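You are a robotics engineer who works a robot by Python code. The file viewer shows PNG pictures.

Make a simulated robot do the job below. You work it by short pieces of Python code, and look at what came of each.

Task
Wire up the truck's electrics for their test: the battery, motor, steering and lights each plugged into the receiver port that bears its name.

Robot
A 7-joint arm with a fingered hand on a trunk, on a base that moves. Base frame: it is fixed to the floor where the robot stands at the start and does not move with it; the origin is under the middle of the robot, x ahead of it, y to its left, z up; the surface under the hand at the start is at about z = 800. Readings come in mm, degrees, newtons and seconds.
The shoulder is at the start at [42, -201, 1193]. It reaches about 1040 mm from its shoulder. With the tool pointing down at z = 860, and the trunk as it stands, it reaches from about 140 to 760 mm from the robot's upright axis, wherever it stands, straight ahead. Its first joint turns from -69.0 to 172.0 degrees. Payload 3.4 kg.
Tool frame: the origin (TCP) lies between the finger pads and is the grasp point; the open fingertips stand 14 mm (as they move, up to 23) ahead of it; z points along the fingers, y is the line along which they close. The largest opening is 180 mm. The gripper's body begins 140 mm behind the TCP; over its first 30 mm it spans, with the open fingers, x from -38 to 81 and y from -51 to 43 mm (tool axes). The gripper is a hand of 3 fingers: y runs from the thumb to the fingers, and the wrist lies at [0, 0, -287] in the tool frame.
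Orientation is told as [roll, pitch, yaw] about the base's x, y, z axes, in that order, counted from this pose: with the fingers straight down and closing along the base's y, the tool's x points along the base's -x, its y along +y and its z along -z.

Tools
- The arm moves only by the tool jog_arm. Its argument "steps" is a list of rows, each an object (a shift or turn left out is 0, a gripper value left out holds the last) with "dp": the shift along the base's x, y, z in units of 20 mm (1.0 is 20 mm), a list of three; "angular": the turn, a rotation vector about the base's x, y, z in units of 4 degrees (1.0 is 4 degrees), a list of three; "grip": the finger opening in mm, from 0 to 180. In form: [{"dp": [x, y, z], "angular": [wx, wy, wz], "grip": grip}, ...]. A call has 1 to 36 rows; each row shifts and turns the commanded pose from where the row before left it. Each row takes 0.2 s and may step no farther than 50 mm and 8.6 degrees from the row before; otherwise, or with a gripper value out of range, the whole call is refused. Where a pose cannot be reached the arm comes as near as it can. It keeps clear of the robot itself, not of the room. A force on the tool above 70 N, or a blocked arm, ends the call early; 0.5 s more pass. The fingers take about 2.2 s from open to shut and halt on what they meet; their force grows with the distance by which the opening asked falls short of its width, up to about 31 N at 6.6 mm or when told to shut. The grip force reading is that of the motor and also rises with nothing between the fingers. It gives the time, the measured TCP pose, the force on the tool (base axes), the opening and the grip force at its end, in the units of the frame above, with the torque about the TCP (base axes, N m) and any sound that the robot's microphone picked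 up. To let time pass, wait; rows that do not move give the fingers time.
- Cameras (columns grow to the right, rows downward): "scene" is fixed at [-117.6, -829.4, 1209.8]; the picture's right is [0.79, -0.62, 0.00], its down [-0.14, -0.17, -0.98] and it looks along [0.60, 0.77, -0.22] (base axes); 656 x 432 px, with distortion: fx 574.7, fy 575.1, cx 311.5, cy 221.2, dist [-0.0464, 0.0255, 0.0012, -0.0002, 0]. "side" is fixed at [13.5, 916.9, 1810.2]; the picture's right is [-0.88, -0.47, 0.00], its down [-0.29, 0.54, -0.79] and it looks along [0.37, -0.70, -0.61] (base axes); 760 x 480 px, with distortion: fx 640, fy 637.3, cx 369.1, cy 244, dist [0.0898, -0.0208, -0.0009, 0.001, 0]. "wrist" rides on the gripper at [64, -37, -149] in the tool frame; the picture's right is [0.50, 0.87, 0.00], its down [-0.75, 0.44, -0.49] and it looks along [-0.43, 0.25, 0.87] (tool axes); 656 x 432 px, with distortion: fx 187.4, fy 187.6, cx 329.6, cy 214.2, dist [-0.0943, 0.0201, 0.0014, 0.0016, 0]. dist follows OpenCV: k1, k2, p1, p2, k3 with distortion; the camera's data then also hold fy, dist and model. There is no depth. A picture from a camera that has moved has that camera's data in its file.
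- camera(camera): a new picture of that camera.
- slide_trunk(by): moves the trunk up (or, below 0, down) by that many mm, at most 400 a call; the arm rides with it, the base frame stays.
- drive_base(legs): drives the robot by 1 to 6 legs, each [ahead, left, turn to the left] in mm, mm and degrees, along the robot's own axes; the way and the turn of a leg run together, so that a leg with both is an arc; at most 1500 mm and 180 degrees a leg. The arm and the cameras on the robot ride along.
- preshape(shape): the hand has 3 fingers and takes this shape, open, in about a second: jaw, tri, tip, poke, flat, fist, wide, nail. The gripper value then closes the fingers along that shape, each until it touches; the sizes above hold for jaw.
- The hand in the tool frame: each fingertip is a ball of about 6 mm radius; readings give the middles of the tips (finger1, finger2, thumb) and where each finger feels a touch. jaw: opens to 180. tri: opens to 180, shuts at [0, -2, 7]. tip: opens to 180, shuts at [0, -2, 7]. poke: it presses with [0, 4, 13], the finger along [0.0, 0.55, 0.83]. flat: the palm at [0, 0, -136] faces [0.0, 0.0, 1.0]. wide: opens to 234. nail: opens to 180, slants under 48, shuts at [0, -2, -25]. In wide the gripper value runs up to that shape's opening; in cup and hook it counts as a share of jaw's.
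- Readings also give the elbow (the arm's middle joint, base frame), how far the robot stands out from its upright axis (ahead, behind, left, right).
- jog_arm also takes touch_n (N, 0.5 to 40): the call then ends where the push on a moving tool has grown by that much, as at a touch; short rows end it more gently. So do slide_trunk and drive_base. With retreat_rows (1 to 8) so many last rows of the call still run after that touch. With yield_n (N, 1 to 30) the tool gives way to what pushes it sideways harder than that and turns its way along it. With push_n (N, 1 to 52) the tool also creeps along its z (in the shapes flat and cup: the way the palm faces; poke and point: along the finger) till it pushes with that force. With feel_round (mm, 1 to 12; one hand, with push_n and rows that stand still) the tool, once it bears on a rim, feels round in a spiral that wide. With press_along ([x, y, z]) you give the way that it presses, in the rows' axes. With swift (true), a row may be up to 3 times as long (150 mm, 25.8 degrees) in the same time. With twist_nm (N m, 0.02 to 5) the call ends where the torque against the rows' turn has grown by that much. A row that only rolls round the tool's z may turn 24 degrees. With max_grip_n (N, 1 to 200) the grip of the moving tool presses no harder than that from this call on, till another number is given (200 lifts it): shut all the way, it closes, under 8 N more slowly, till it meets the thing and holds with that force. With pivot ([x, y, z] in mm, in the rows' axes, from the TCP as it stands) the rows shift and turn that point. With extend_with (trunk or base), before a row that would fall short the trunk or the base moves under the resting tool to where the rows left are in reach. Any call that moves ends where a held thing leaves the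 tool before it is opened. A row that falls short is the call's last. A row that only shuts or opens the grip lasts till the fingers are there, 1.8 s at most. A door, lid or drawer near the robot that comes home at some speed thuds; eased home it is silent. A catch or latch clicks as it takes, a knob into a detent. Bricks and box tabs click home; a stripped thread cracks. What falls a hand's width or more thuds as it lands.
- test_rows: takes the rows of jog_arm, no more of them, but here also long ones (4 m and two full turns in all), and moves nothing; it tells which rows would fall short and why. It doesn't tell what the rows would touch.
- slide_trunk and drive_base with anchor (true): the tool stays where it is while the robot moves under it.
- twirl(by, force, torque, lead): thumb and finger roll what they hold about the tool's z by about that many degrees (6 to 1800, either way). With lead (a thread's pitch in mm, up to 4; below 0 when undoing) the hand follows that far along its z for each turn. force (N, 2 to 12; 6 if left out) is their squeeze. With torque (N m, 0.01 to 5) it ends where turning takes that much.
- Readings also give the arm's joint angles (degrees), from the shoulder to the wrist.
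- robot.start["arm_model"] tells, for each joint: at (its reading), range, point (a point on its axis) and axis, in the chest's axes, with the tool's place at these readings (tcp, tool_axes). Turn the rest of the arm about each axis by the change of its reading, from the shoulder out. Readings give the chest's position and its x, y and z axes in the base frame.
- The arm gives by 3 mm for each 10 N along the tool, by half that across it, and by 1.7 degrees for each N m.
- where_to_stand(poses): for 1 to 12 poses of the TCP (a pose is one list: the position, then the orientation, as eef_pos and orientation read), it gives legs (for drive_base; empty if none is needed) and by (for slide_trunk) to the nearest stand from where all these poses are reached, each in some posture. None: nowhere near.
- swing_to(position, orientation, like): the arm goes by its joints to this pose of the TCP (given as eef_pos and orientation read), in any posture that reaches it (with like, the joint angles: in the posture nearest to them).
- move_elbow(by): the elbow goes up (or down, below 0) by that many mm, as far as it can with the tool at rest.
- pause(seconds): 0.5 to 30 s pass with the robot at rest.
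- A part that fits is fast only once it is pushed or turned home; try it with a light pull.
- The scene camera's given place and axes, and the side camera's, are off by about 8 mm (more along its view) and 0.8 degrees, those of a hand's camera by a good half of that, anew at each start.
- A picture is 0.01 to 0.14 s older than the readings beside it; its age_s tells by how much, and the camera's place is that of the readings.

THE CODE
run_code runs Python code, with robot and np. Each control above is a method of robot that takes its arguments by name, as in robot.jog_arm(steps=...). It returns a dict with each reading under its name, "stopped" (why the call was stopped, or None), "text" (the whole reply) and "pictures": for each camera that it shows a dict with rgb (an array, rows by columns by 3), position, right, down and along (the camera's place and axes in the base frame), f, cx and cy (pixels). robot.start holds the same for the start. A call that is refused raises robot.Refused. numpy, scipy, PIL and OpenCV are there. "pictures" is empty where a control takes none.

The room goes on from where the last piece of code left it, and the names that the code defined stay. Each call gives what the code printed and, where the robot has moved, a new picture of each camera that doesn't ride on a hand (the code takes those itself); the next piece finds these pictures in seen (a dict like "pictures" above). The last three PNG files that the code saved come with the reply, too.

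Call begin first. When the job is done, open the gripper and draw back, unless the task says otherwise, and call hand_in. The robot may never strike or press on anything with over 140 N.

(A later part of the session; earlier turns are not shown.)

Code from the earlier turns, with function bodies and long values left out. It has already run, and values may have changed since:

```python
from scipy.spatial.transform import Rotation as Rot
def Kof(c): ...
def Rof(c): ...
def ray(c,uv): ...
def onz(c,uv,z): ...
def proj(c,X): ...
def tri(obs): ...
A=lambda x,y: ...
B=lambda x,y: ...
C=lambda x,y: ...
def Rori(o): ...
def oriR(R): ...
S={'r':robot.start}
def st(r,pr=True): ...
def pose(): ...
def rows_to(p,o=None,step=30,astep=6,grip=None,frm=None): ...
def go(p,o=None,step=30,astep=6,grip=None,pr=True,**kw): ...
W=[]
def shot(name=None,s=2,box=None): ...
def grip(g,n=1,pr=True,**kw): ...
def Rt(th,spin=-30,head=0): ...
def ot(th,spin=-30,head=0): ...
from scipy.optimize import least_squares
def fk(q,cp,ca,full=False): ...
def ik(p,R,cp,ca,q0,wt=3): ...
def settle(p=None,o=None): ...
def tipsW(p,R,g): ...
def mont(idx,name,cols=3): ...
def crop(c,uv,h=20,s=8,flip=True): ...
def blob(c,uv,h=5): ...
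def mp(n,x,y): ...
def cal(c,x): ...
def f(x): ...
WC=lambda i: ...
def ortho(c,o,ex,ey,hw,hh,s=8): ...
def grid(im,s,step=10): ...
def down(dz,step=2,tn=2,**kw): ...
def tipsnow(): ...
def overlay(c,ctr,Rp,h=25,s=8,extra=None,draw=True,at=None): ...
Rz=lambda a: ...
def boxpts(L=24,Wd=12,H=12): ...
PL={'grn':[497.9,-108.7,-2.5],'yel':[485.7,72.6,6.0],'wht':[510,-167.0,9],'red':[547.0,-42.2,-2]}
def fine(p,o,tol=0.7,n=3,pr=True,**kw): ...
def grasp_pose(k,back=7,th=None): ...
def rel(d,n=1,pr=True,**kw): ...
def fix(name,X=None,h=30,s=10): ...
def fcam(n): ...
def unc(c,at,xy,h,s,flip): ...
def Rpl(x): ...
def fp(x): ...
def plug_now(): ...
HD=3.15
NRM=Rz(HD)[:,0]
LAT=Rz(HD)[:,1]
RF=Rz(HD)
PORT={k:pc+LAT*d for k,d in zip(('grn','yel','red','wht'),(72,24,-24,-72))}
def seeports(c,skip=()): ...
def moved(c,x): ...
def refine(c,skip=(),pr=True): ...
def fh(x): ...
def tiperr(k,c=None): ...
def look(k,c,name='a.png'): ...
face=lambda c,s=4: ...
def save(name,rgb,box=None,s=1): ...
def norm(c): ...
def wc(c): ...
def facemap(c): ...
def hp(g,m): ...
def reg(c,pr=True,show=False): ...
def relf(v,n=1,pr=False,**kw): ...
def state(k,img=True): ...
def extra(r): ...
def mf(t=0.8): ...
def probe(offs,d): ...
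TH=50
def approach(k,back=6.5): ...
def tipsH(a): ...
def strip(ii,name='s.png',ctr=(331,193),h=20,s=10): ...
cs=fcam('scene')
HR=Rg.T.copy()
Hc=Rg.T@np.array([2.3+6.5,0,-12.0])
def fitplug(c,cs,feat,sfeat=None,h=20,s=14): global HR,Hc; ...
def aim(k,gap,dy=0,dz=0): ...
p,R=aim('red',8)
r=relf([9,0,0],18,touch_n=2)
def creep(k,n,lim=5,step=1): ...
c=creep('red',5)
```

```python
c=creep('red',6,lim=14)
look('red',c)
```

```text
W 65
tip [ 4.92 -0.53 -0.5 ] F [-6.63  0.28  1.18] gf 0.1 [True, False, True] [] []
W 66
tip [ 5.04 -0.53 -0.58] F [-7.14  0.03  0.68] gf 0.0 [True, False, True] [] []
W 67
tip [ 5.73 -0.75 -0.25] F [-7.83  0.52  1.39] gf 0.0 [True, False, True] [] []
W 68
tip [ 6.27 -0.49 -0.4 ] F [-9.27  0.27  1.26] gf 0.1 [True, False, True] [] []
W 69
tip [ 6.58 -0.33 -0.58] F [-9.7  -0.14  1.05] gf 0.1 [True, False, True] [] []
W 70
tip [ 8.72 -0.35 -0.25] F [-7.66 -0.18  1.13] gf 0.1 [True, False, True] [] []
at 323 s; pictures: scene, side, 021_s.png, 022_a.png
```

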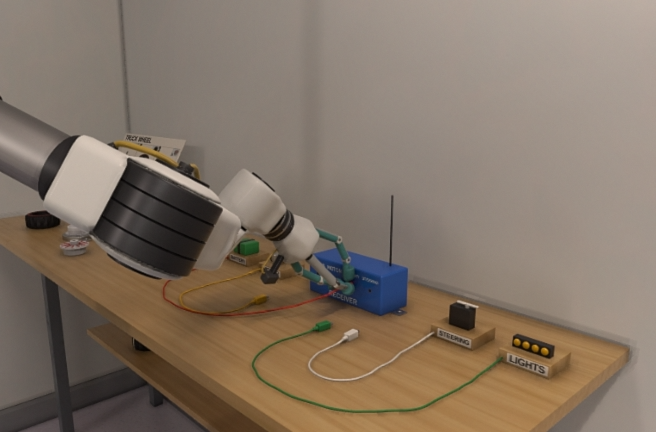

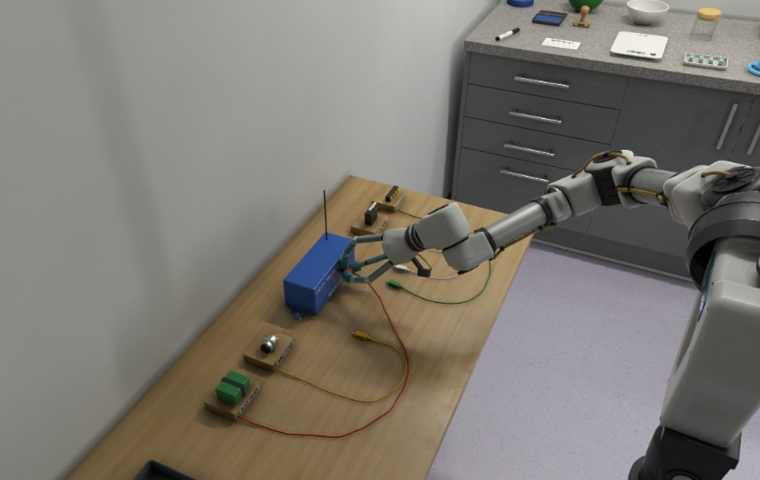

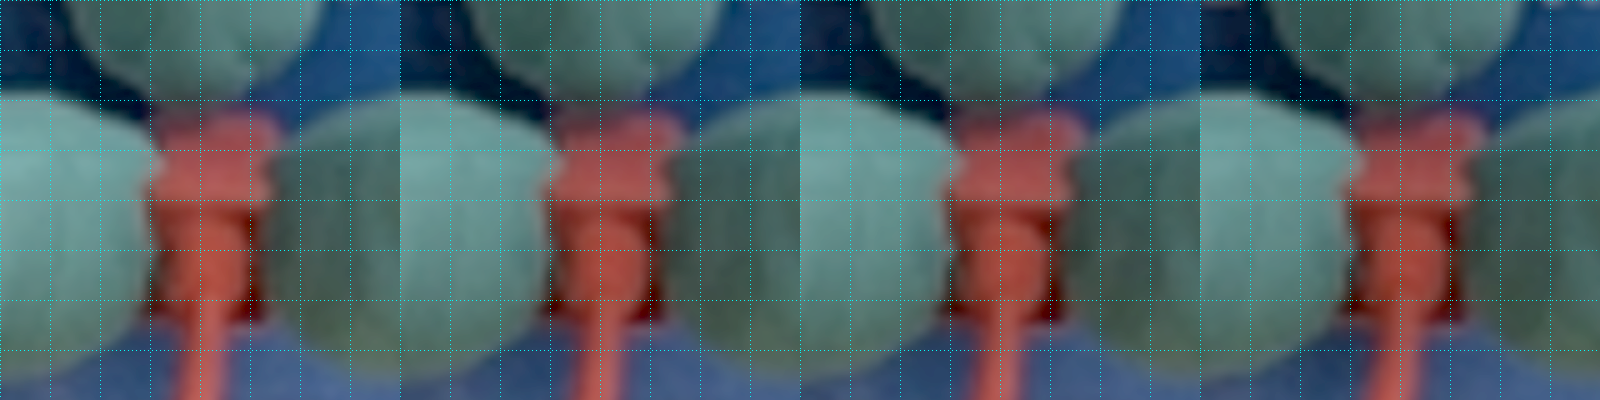

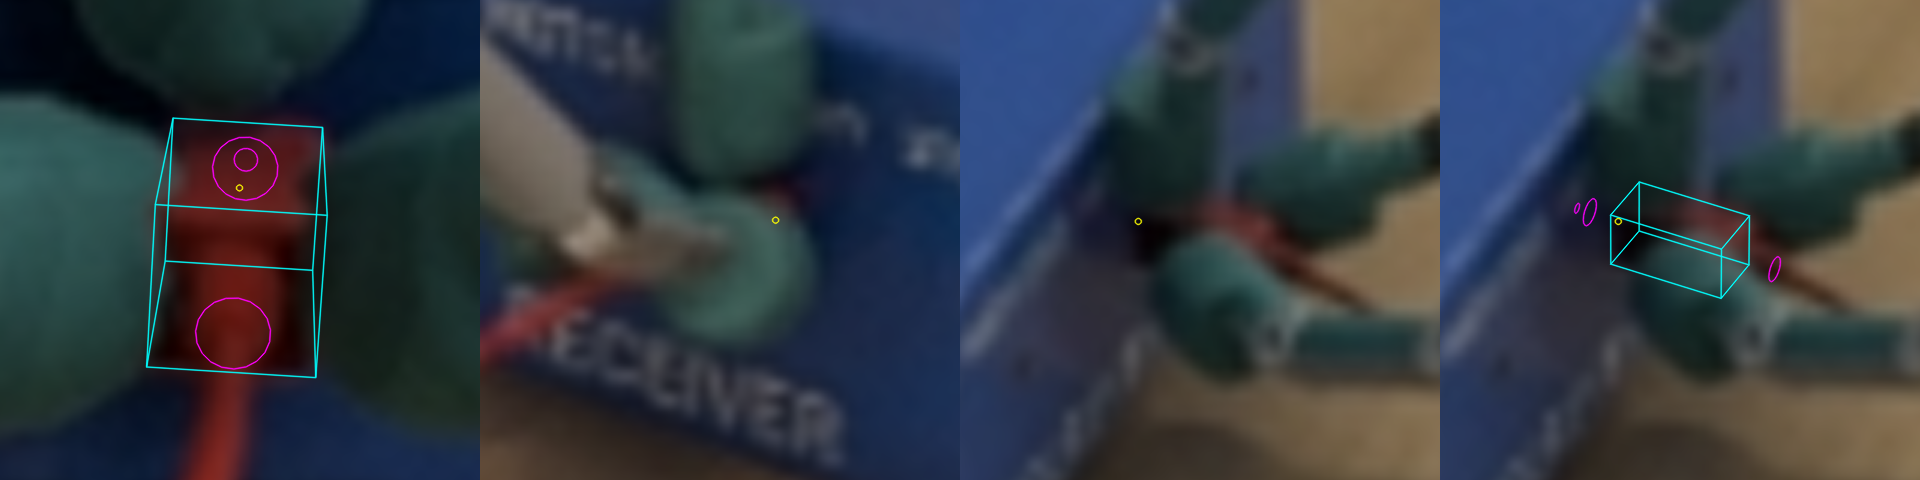

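```python
c=creep('red',6,lim=15)
look('red',c)
```

```text
W 71
tip [ 9.33 -0.48 -0.28] F [-8.35  0.05  1.46] gf 0.0 [True, False, True] ['heard: snap'] []
W 72
tip [10.7  -0.47 -0.51] F [-9.15 -0.16  1.32] gf 0.1 [True, False, True] [] []
W 73
tip [10.81 -0.42 -0.61] F [-10.73  -0.57   1.75] gf 0.1 [True, False, True] [] []
W 74
tip [10.99 -0.46 -0.62] F [-12.73  -0.14   1.62] gf 0.0 [True, False, True] [] []
W 75
tip [11.41 -0.41 -0.66] F [-15.95  -0.04   2.25] gf 0.0 [True, False, True] [] []
at 329 s; pictures: scene, side, 023_s.png, 024_a.png
```

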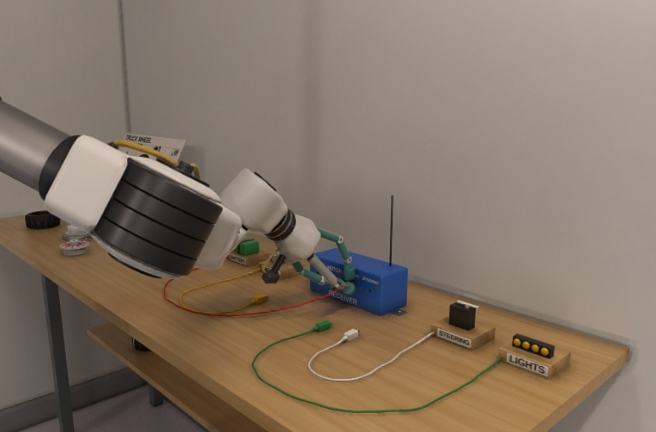

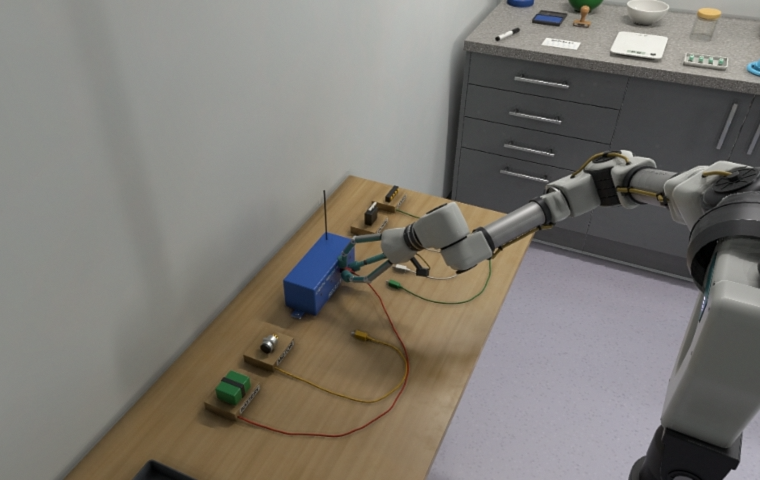

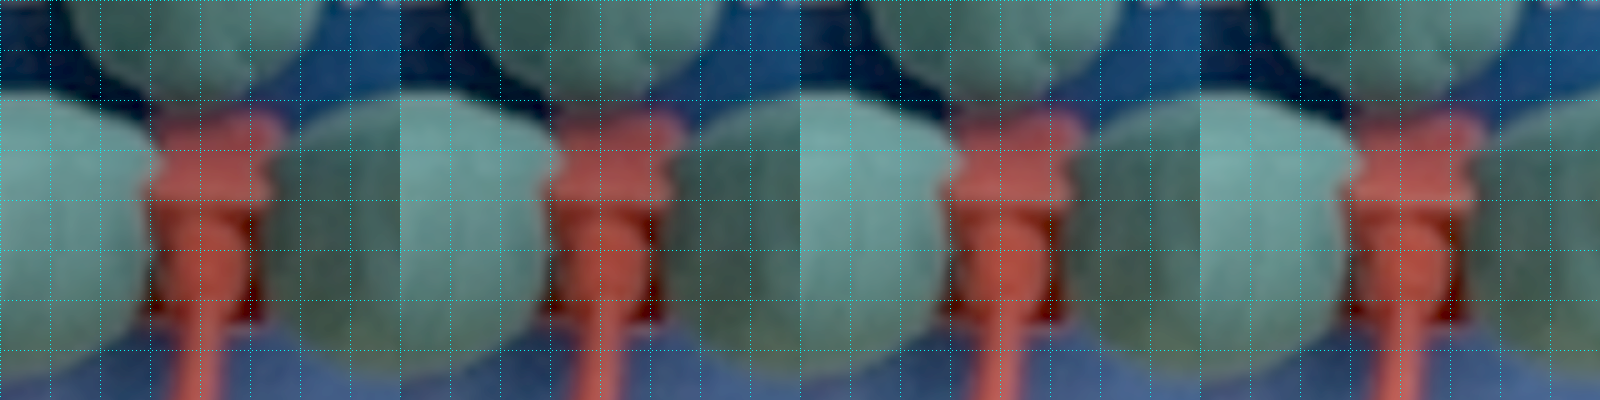

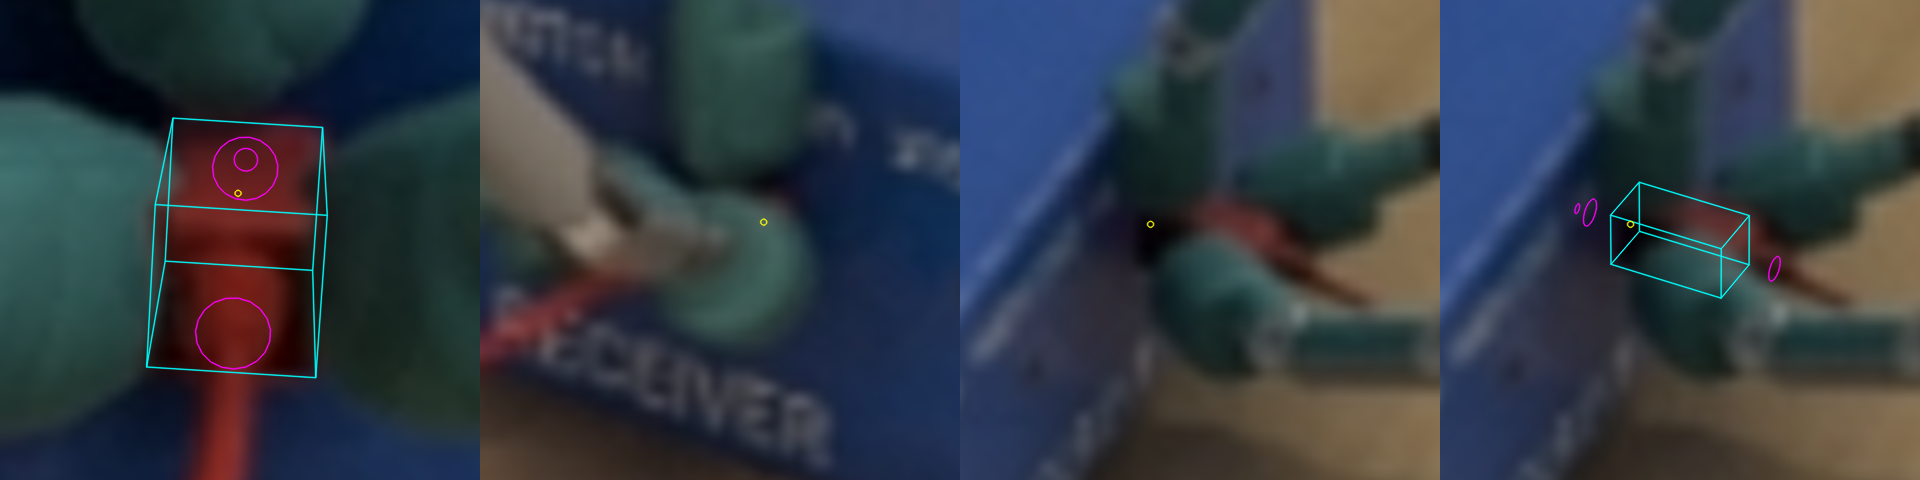

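```python
def unload(k,pull=1.5):
    for j in range(14):
        F=mf(.6)
        if F[0]>pull: break
        d=min(2,max(.5,(pull+.3-F[0])/3.5)); relf([-d,0,0],2)
    c=reg(wc(shot()),pr=False); print('pull',F,'tip',tiperr(k,c))
    for j in range(5):
        relf([.6,0,0],1); F=mf(.6)
        if F[0]<-0.3: break
    print('rest',F)
def release():
    grip(17,2); print(mf(.5))
    robot.jog_arm(steps=[{'dp':list(map(float,-NRM*1.5/20)),'grip':24.}]*3)
    r=relf([-8,0,3],3,touch_n=4); print(r['ft_force'],r['stopped'])
    r=relf([-20,0,25],5); print(r['ft_force'])
unload('red'); release()
go([540,-40,885],ot(35,-30,3),grip=100); settle(); c=reg(wc(shot()))
save('a.png',np.hstack([overlay(cc,PORT['red']-12*NRM,RF,25,10,draw=d)[::sg,::sg] for cc,d,sg in((c,False,1),(c,True,1),(fcam('scene'),True,-1),(fcam('side'),True,-1))]))
```

```text
W 76
pull [ 2.01  1.28 -0.28] tip [ 9.37 -0.92 -0.37]
rest [-1.76  2.25  0.27]
g 17 w 17.9 gf 0.1 [[10.3, 3.9, 5.3], [-12.3, 7.1, 6.5], [-0.2, -14.8, 5.8]] None
[ 1.12  1.35 -0.18]
[-0.9, 0.4, 0.0] None
[0.1, 0.0, -0.8]
pos [538.7, -38.9, 886.0] ori [19.2, -29.7, -32.3] F [-0.7, 0.5, -0.1] T [-0.04, -0.01, 0.0] w 98.5 gf 0.1 stop None
W 77
reg [ 0.47  0.07 -0.78  0.15  0.17 -0.23] ncc 0.92 n 46780
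at 347 s; pictures: scene, side, 025_a.png
```

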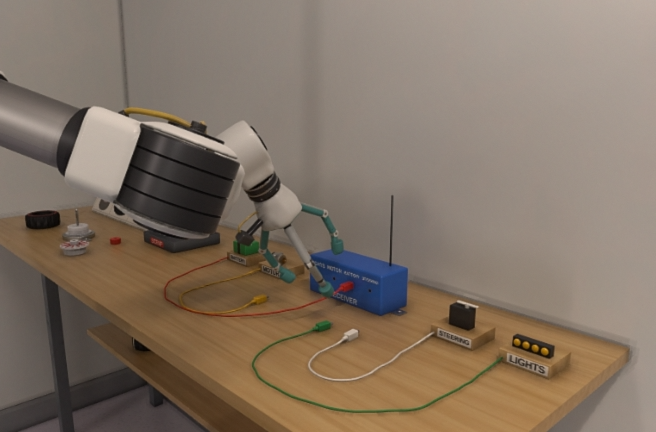

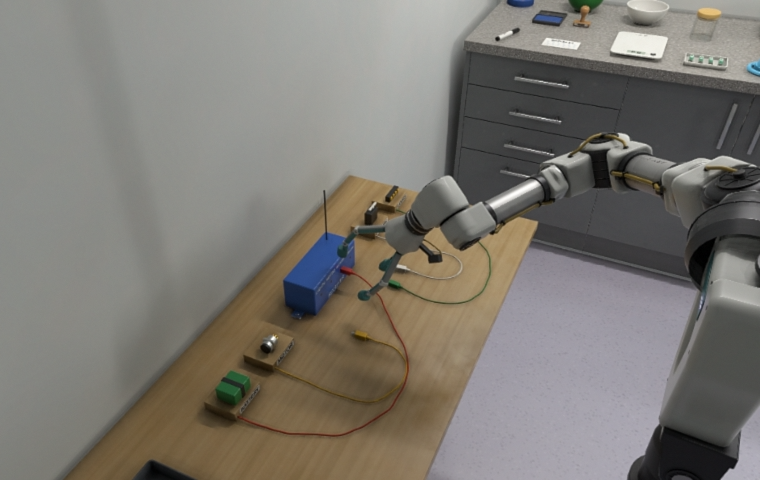

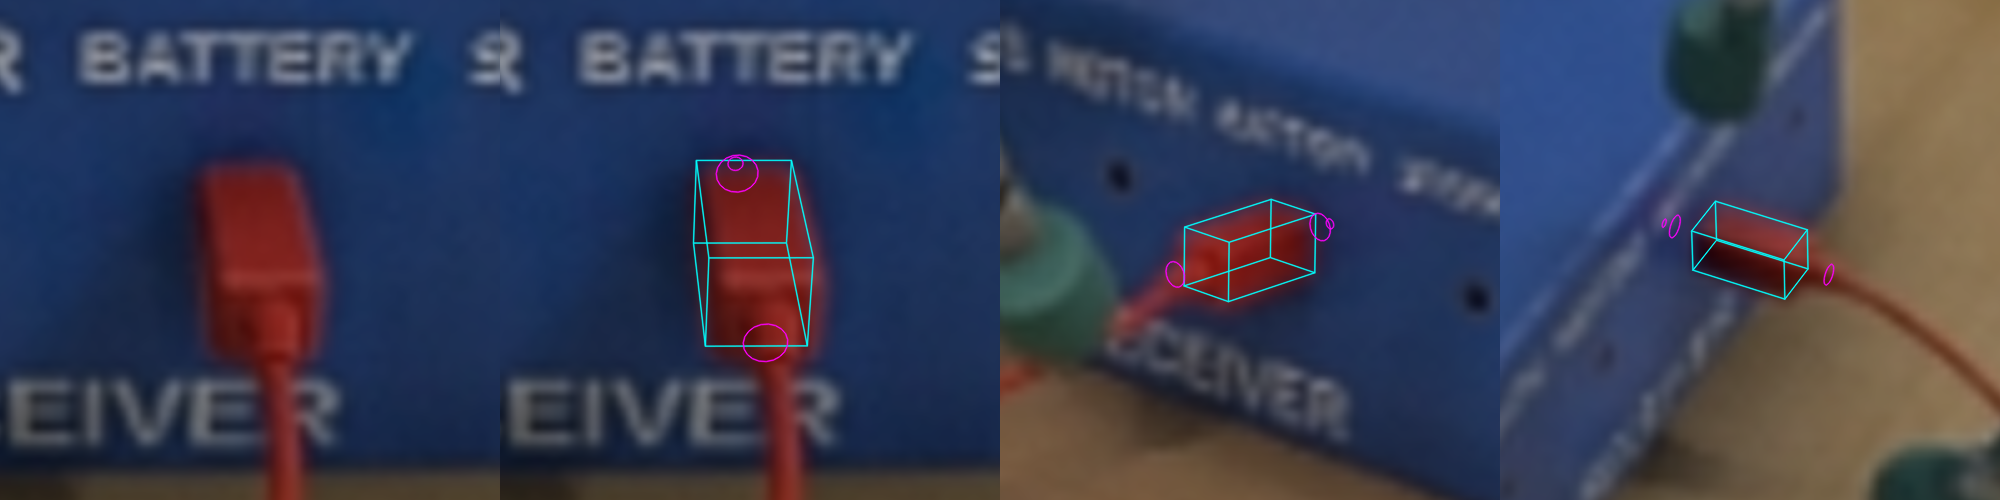

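```python
go([505,60,885],ot(30,-30,3),grip=120); settle(); c1=reg(wc(shot()))
go([490,-120,885],ot(30,-30,3)); settle(); c2=reg(wc(shot()))
save('a.png',np.hstack([overlay(cc,np.array([*PL[k][:2],806]),Rz(PL[k][2]),28,10) for cc,k in((c1,'yel'),(c2,'grn'),(c2,'wht'))]))
```

```text
pos [506.8, 60.9, 882.8] ori [16.6, -25.7, -30.6] F [0.5, -0.7, -0.2] T [0.0, 0.0, -0.01] w 119.1 gf 0.1 stop None
W 78
reg [-0.46  0.18  0.72  0.1   0.21 -0.16] ncc 0.92 n 46027
pos [487.6, -120.7, 886.9] ori [16.2, -25.5, -30.8] F [0.2, 0.5, -0.6] T [0.01, -0.03, 0.01] w 119.1 gf 0.0 stop None
W 79
reg [ 0.51 -0.19 -0.75  0.27 -0.03 -0.21] ncc 0.89 n 46734
at 351 s; pictures: scene, side, 026_a.png
```

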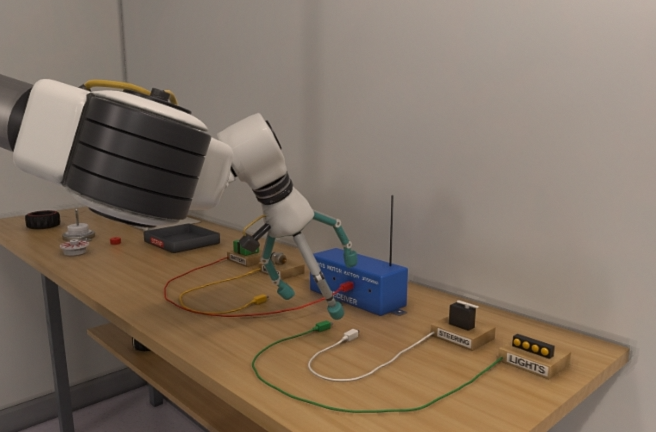

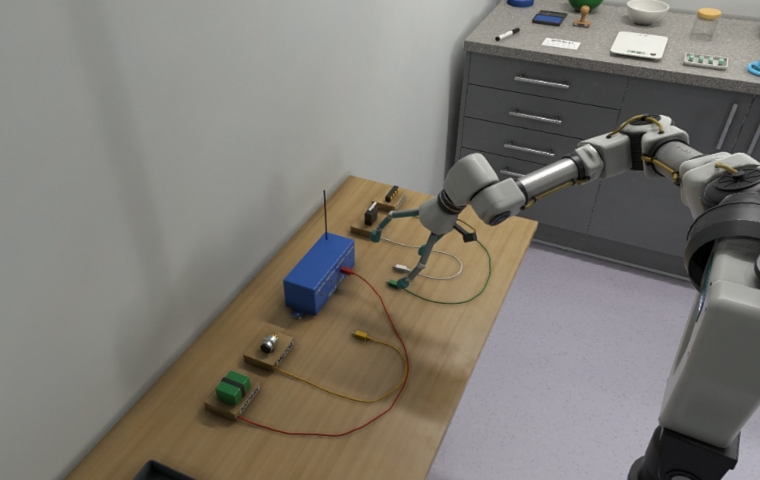

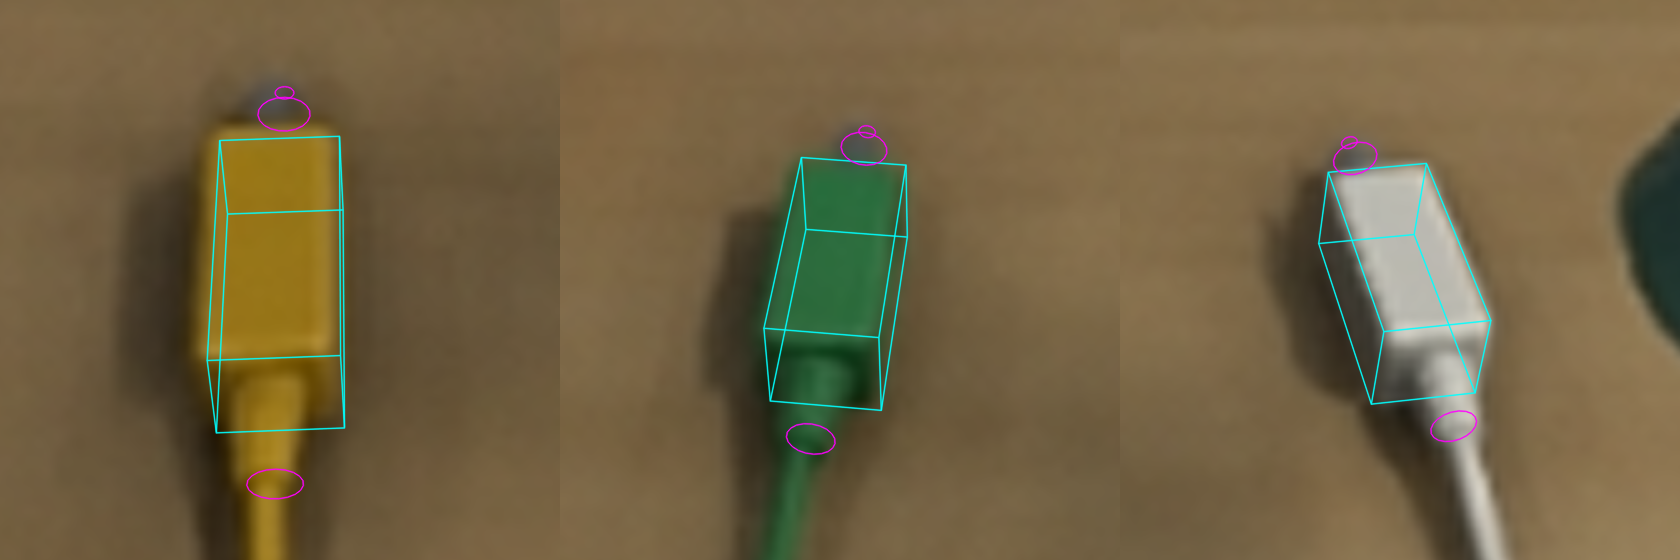

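```python
PL['yel']=[486.4,73.2,6]
p,R=grasp_pose('yel',9)
go([485,0,890],ot(40,-30,3),grip=26); go(p+[0,0,45],oriR(R))
p,R,c=approach('yel',9)
```

```text
pos [486.2, 0.6, 889.4] ori [22.6, -34.2, -34.2] F [-0.8, -0.3, 0.1] T [-0.04, -0.01, -0.01] w 31.8 gf 3.2 stop None
pos [475.2, 71.9, 861.8] ori [30.4, -41.5, -35.7] F [-0.3, 0.8, 0.7] T [0.02, -0.03, -0.03] w 25.3 gf 0.2 stop None
pos [477.1, 72.4, 839.6] ori [30.7, -41.6, -36.0] F [0.0, -0.4, -0.2] T [-0.01, 0.02, 0.01] w 25.3 gf 0.1 stop None
W 80
reg [0.29 0.17 0.47 0.27 0.01 0.01] ncc 0.92 n 26184
err [-0.94 -0.01 22.03] [48.1, 44.1, -87.8, 119.2, -2.0, -70.7, 25.0]
at 357 s; pictures: scene, side, 027_a.png
```

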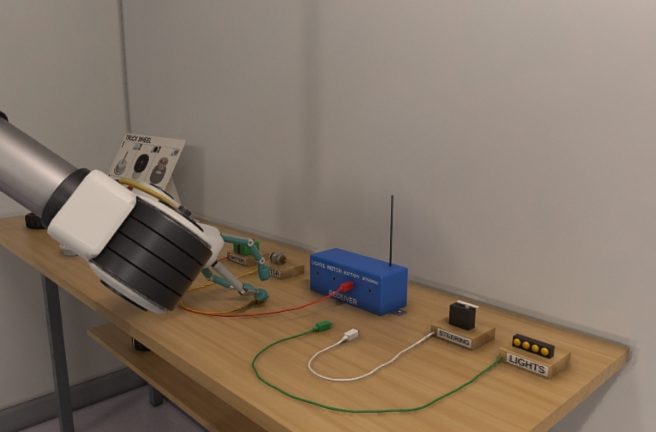

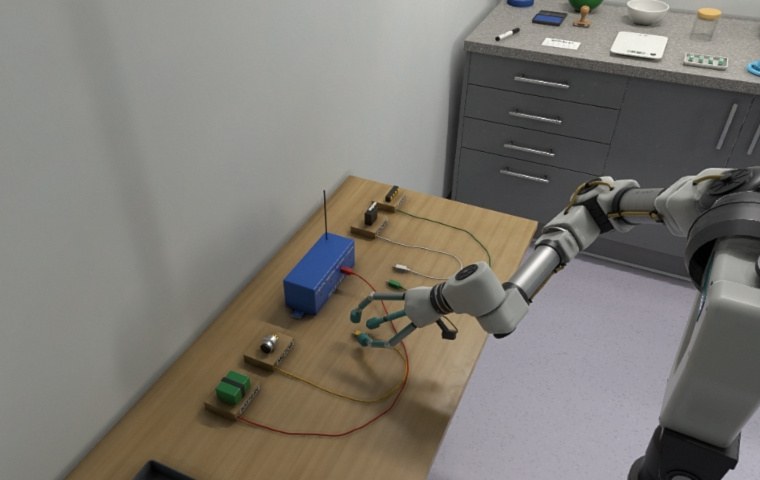

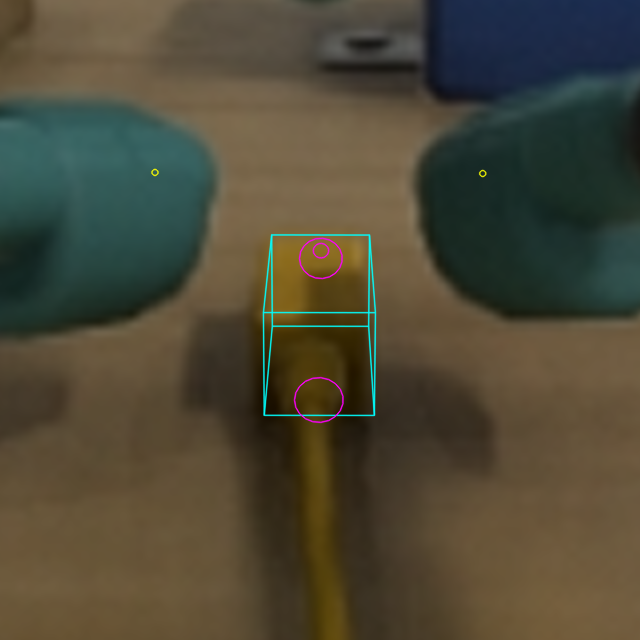

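```python
def lower():
    grip(22)
    rel([0,0,-13],4)
    r=down(14,1,1.5); print(r.get('touch'),r['fingertips']); F=mf(); print(F)
    if F[2]>.8: rel([0,0,.6],1); print(mf())
def pinch(a,seq=(19,17.5,16.5,15.5,14.5,13.5,12.5,11.5,10,8.5,7)):
    ii=[]; shot(); ii.append(len(W)-1)
    for g in seq:
        r=grip(g,3,pr=False); F=mf(1); r=S['r']
        print(g,'gf',r['grasp_force'],'w',r['width'],[x is not None for x in r.get('touch',[])],F,tipsH(a).ravel())
        if g in(15.5,11.5): shot(); ii.append(len(W)-1)
        if r.get('touch') and r['touch'][1] is not None: break
    shot(); ii.append(len(W)-1); strip(ii)
rel([0.9,0.4,0]); lower(); pinch(6)
```

```text
pos [476.4, 71.5, 839.2] ori [30.7, -41.6, -36.0] F [0.6, 0.4, -1.0] T [0.04, 0.01, 0.01] w 25.3 gf 0.0 stop None
g 22 w 21.1 gf 0.1 [[13.9, 7.8, 7.0], [-14.4, 8.2, 6.6], [0.1, -16.0, 6.6]] None
pos [478.4, 72.5, 826.7] ori [30.7, -41.6, -36.0] F [-0.6, 0.1, 1.3] T [-0.01, -0.02, 0.03] w 21.6 gf 0.0 stop None
pos [476.7, 72.5, 818.3] ori [30.6, -41.4, -35.9] F [0.2, -0.3, 1.0] T [-0.03, 0.0, 0.0] w 21.6 gf 0.1 stop stopped in row 11: the force on the tool changed by as much as was asked; the commanded pose now lies on the row's line, as far along as the tool got
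[None, None, [4.2, -17.9, 13.6]] [[15.5, 8.5, 6.9], [-15.1, 9.3, 7.4], [0.1, -16.0, 6.6]]
[-0.16  0.1   1.59]
pos [476.9, 73.6, 818.8] ori [30.8, -41.6, -36.0] F [-0.2, -0.2, 1.1] T [-0.01, 0.0, 0.01] w 21.8 gf 0.1 stop None
[-0.08  0.05  0.4 ]
W 81
19 gf 0.1 w 19.8 [] [ 0.04 -0.3  -0.18] [  0.36  14.23 -10.81  16.5    0.21   8.64   0.4  -13.34 -10.39]
17.5 gf 0.0 w 17.7 [] [0.05 0.21 0.02] [  1.94  13.04 -10.47  14.44   0.28   6.8    0.33 -12.72 -10.17]
16.5 gf 0.0 w 16.7 [] [-0.11 -0.12 -0.02] [  0.72  12.61 -10.83  14.44   0.28   6.8    0.33 -12.72 -10.17]
15.5 gf 0.0 w 16.0 [] [-0.22 -0.16  0.11] [  0.72  12.61 -10.83  15.53   0.73   5.92   0.33 -12.72 -10.17]
W 82
14.5 gf 0.1 w 16.0 [] [ 0.05 -0.09  0.12] [  0.72  12.61 -10.83  15.53   0.73   5.92   0.33 -12.72 -10.17]
13.5 gf 4.4 w 13.8 [True, True, True] [0.14 0.1  0.02] [ 2.55  9.79 -7.56  3.57 -0.76 -0.25  1.53 -9.06 -7.96]
W 83
at 376 s; pictures: scene, side, 028_s.png
```

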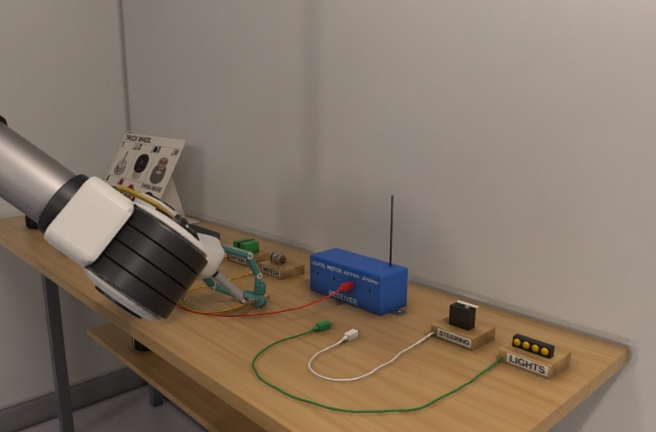

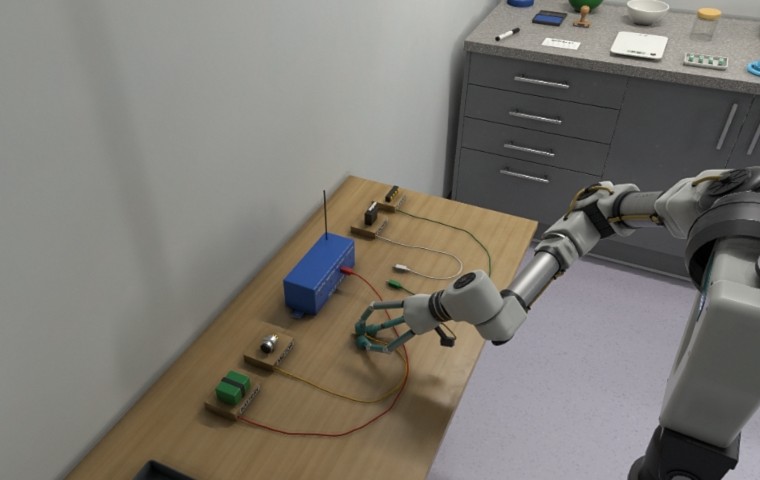

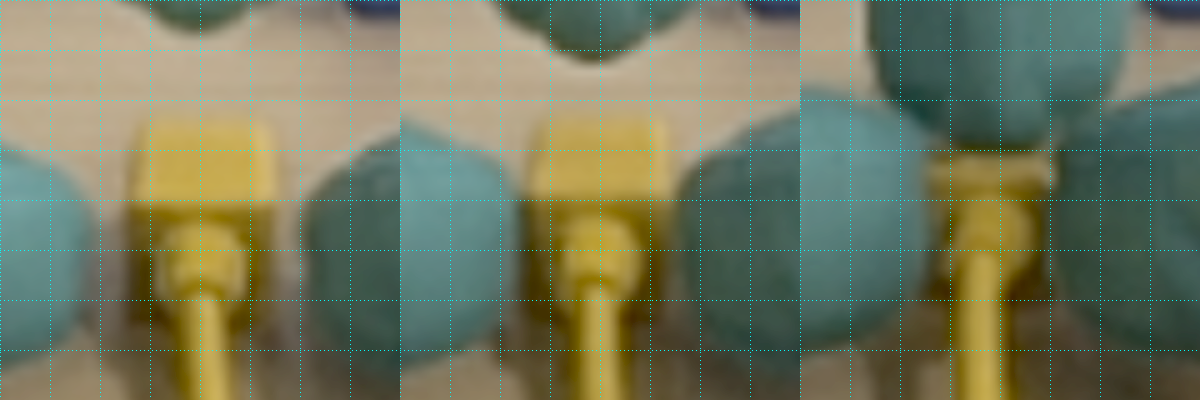

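```python
def rep(a,tag=''):
    F=mf(1); r=S['r']
    print(tag,'gf',r['grasp_force'],'w',r['width'],[x is not None for x in r.get('touch',[])],F,tipsH(a).ravel())
    return r
grip(24,3); rep(6); shot(); ii=[len(W)-1]
r=robot.jog_arm(steps=[{'grip':float(g)} for g in np.linspace(21,7,36)]); st(r); print(r['time_s'])
rep(6); shot(); ii.append(len(W)-1); strip(ii)
```

```text
g 24 w 23.5 gf 0.1 [[15.2, 8.9, 6.9], [-14.3, 9.4, 6.7], [0.2, -18.0, 7.1]] None
 gf 0.0 w 23.5 [] [-0.04  0.28  0.08] [ -0.29  15.3  -11.12  16.11   0.98   8.79  -0.47 -15.49 -11.59]
W 84
pos [477.0, 72.7, 821.3] ori [30.8, -41.8, -36.1] F [1.1, 0.6, 2.7] T [0.05, -0.04, -0.02] w 13.1 gf 24.7 stop None
387.0
 gf 30.6 w 12.4 [True, False, True] [ 0.44 -0.2   3.32] [ 4.19  8.56 -4.85 -6.98  2.12 -3.43  0.3  -5.31 -4.95]
W 85
at 388 s; pictures: scene, side, 029_s.png
```

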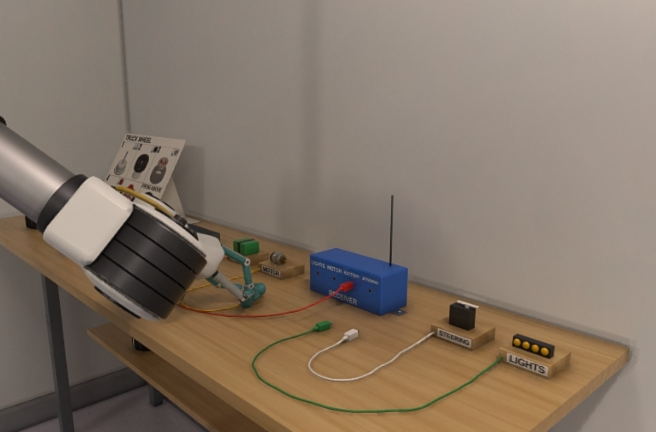

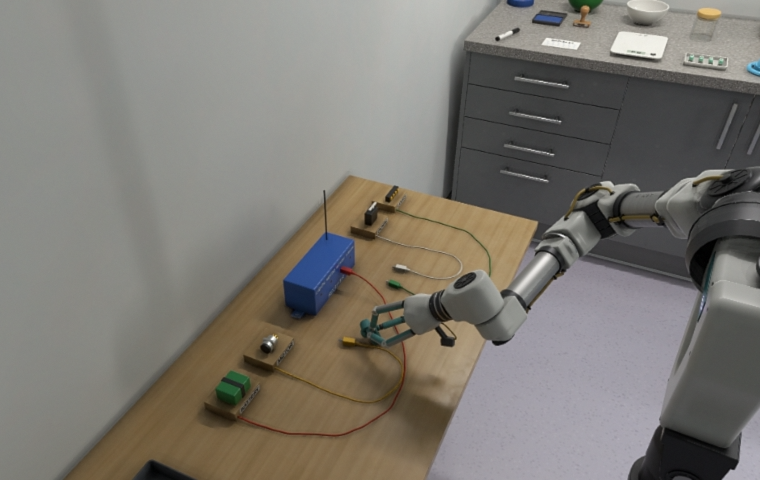

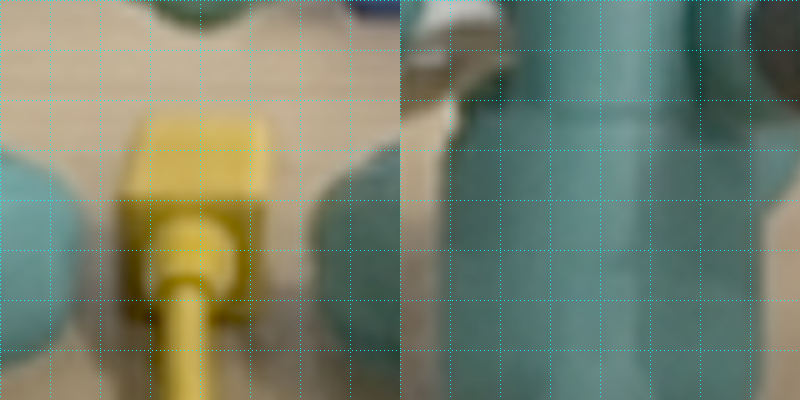

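```python
grip(30,2); rel([0,0,40],5)
def tg(g,n=1,a=6,**kw):
    t0=S['r']['time_s']; r=grip(g,n,pr=False,**kw); T=np.array(r['fingertips'])
    print(g,'dt %.1f'%(r['time_s']-t0),'gf',r['grasp_force'],'w',r['width'],'r',np.linalg.norm(T[:,:2],axis=1),'z',T[:,2],[x is not None for x in r.get('touch',[])],extra(r))
    return r
for g in (22,19,18,17,16,15,14,13,11.5,10,8,5.5): tg(g)
for g in (22,22,22,19,19,19,17.5,17.5,17.5,16.5,16.5,15.5,15.5): tg(g)
go([505,70,885],ot(30,-30,3),grip=120); settle(); c1=reg(wc(shot()))
save('a.png',grid(ortho(c1,[510,85,812],[0,-1,0],[-1,0,0],45,45,8),8))
```

```text
g 30 w 30.3 gf 0.0 [[17.8, 11.1, 6.9], [-18.7, 10.1, 6.5], [-0.3, -20.5, 6.2]] None
pos [478.3, 74.5, 859.3] ori [30.7, -41.6, -35.9] F [0.3, -0.4, -0.4] T [-0.01, 0.04, -0.03] w 29.9 gf 0.0 stop None
22 dt 0.7 gf 0.1 w 19.0 r [7.65 7.03 9.7 ] z [3.6 3.9 4.9] [] []
19 dt 0.4 gf 0.0 w 20.7 r [15.44 16.72 17.3 ] z [7.3 7.1 7.1] [] []
18 dt 0.8 gf 0.1 w 18.7 r [13.82 14.15 13.5 ] z [7.  6.7 7.2] [] []
17 dt 0.8 gf 0.1 w 17.5 r [13.   14.15 15.9 ] z [7.1 6.7 7. ] [] []
16 dt 0.3 gf 0.0 w 17.5 r [15.17 14.15 15.9 ] z [6.8 6.7 7. ] [] []
15 dt 0.6 gf 0.0 w 15.2 r [13.26 13.81 13.7 ] z [7.4 7.6 7.5] [] []
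14 dt 0.4 gf 0.1 w 15.3 r [13.26 14.39 13.7 ] z [7.4 7.  7.5] [] []
13 dt 0.8 gf 0.2 w 10.6 r [10.58  9.66 10.81] z [6.2 6.1 7.2] [] []
11.5 dt 0.5 gf 0.1 w 8.8 r [12.21 11.37 11.6 ] z [8.1 7.9 8.7] [] []
10 dt 0.3 gf 0.1 w 8.4 r [10.94 11.37 11.6 ] z [8.7 7.9 8.7] [] []
8 dt 0.5 gf 0.1 w 5.9 r [10.56 10.11 11.  ] z [7.7 8.4 7.9] [] []
5.5 dt 0.4 gf 0.0 w 3.7 r [ 9.36 10.11  9.8 ] z [8.1 8.4 8.5] [] []
22 dt 0.7 gf 0.1 w 19.1 r [17.82 16.45 16.51] z [7.7 7.5 7.3] [] []
22 dt 0.3 gf 0.0 w 19.1 r [17.82 16.45 16.51] z [7.7 7.5 7.3] [] []
22 dt 0.3 gf 0.1 w 19.1 r [17.82 16.45 16.51] z [7.7 7.5 7.3] [] []
19 dt 0.5 gf 0.1 w 17.4 r [16.4  16.65 15.8 ] z [8.4 8.3 7.6] [] []
19 dt 0.2 gf 0.0 w 16.9 r [16.4  16.65 15.8 ] z [8.4 8.3 7.6] [] []
19 dt 0.3 gf 0.0 w 16.9 r [16.4  16.65 15.8 ] z [8.4 8.3 7.6] [] []
17.5 dt 0.4 gf 0.1 w 16.2 r [16.4  16.65 15.  ] z [8.4 8.3 8.5] [] []
17.5 dt 0.3 gf 0.0 w 15.7 r [15.21 16.65 15.  ] z [8.4 8.3 8.5] [] []
17.5 dt 0.3 gf 0.0 w 15.7 r [15.21 16.65 15.  ] z [8.4 8.3 8.5] [] []
16.5 dt 0.4 gf 0.0 w 15.6 r [15.21 15.37 15.  ] z [8.4 8.4 8.5] [] []
16.5 dt 0.3 gf 0.0 w 15.5 r [15.21 15.37 15.  ] z [8.4 8.4 8.5] [] []
15.5 dt 0.5 gf 0.1 w 14.2 r [14.77 14.15 13.8 ] z [7.8 8.2 7.6] [] []
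15.5 dt 0.2 gf 0.0 w 14.1 r [14.1  14.15 13.8 ] z [7.  8.2 7.6] [] []
pos [503.6, 69.3, 886.1] ori [16.5, -25.3, -30.9] F [0.0, 1.0, -0.4] T [-0.03, -0.02, 0.02] w 116.9 gf 0.1 stop None
W 86
reg [-0.08  0.68 -0.11  0.18  0.16 -0.25] ncc 0.91 n 45735
at 404 s; pictures: scene, side, 030_a.png
```

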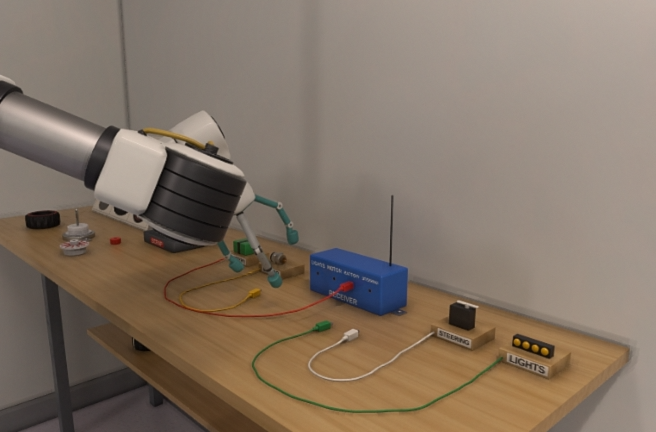

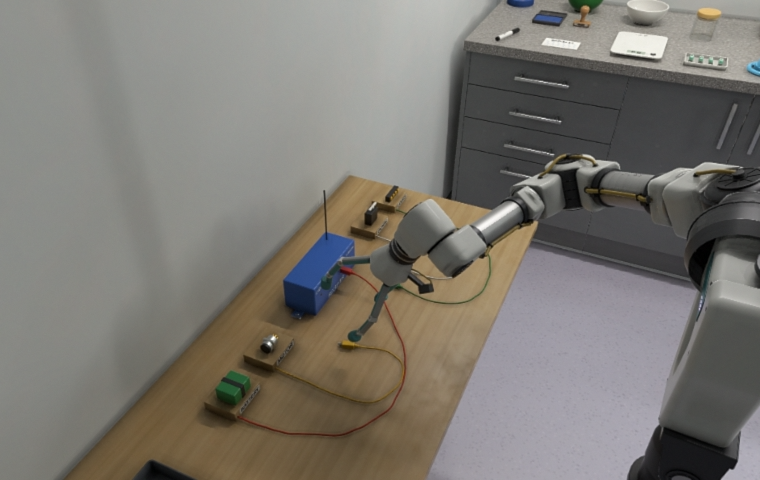

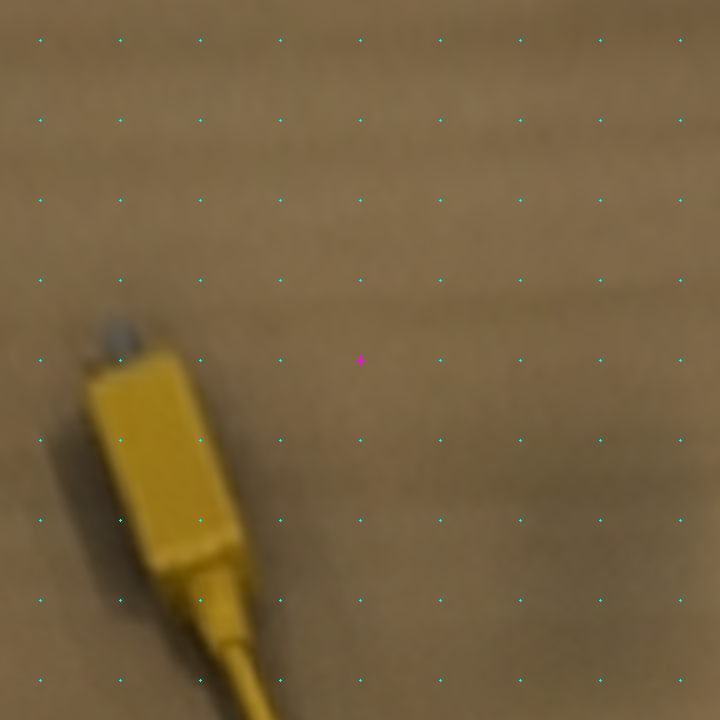

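```python
PL['yel']=[497.5,109.4,20.3]
p,R=grasp_pose('yel',7.5)
go(p+[0,0,45],oriR(R),grip=26)
p,R,c=approach('yel',7.5)
```

```text
pos [490.2, 105.6, 861.2] ori [30.6, -41.4, -21.8] F [0.5, 0.7, -0.8] T [-0.01, 0.0, -0.03] w 30.4 gf 5.3 stop None
pos [489.3, 107.8, 839.5] ori [30.7, -41.5, -21.7] F [-0.2, 0.8, 0.2] T [0.01, -0.02, -0.03] w 24.9 gf 0.1 stop None
W 87
reg [-1.07  1.45 -1.05  0.07  0.19 -0.06] ncc 0.92 n 25660
err [-0.16  0.45 22.37] [48.5, 45.2, -85.5, 116.7, 3.1, -56.5, 12.2]
at 407 s; pictures: scene, side, 031_a.png
```

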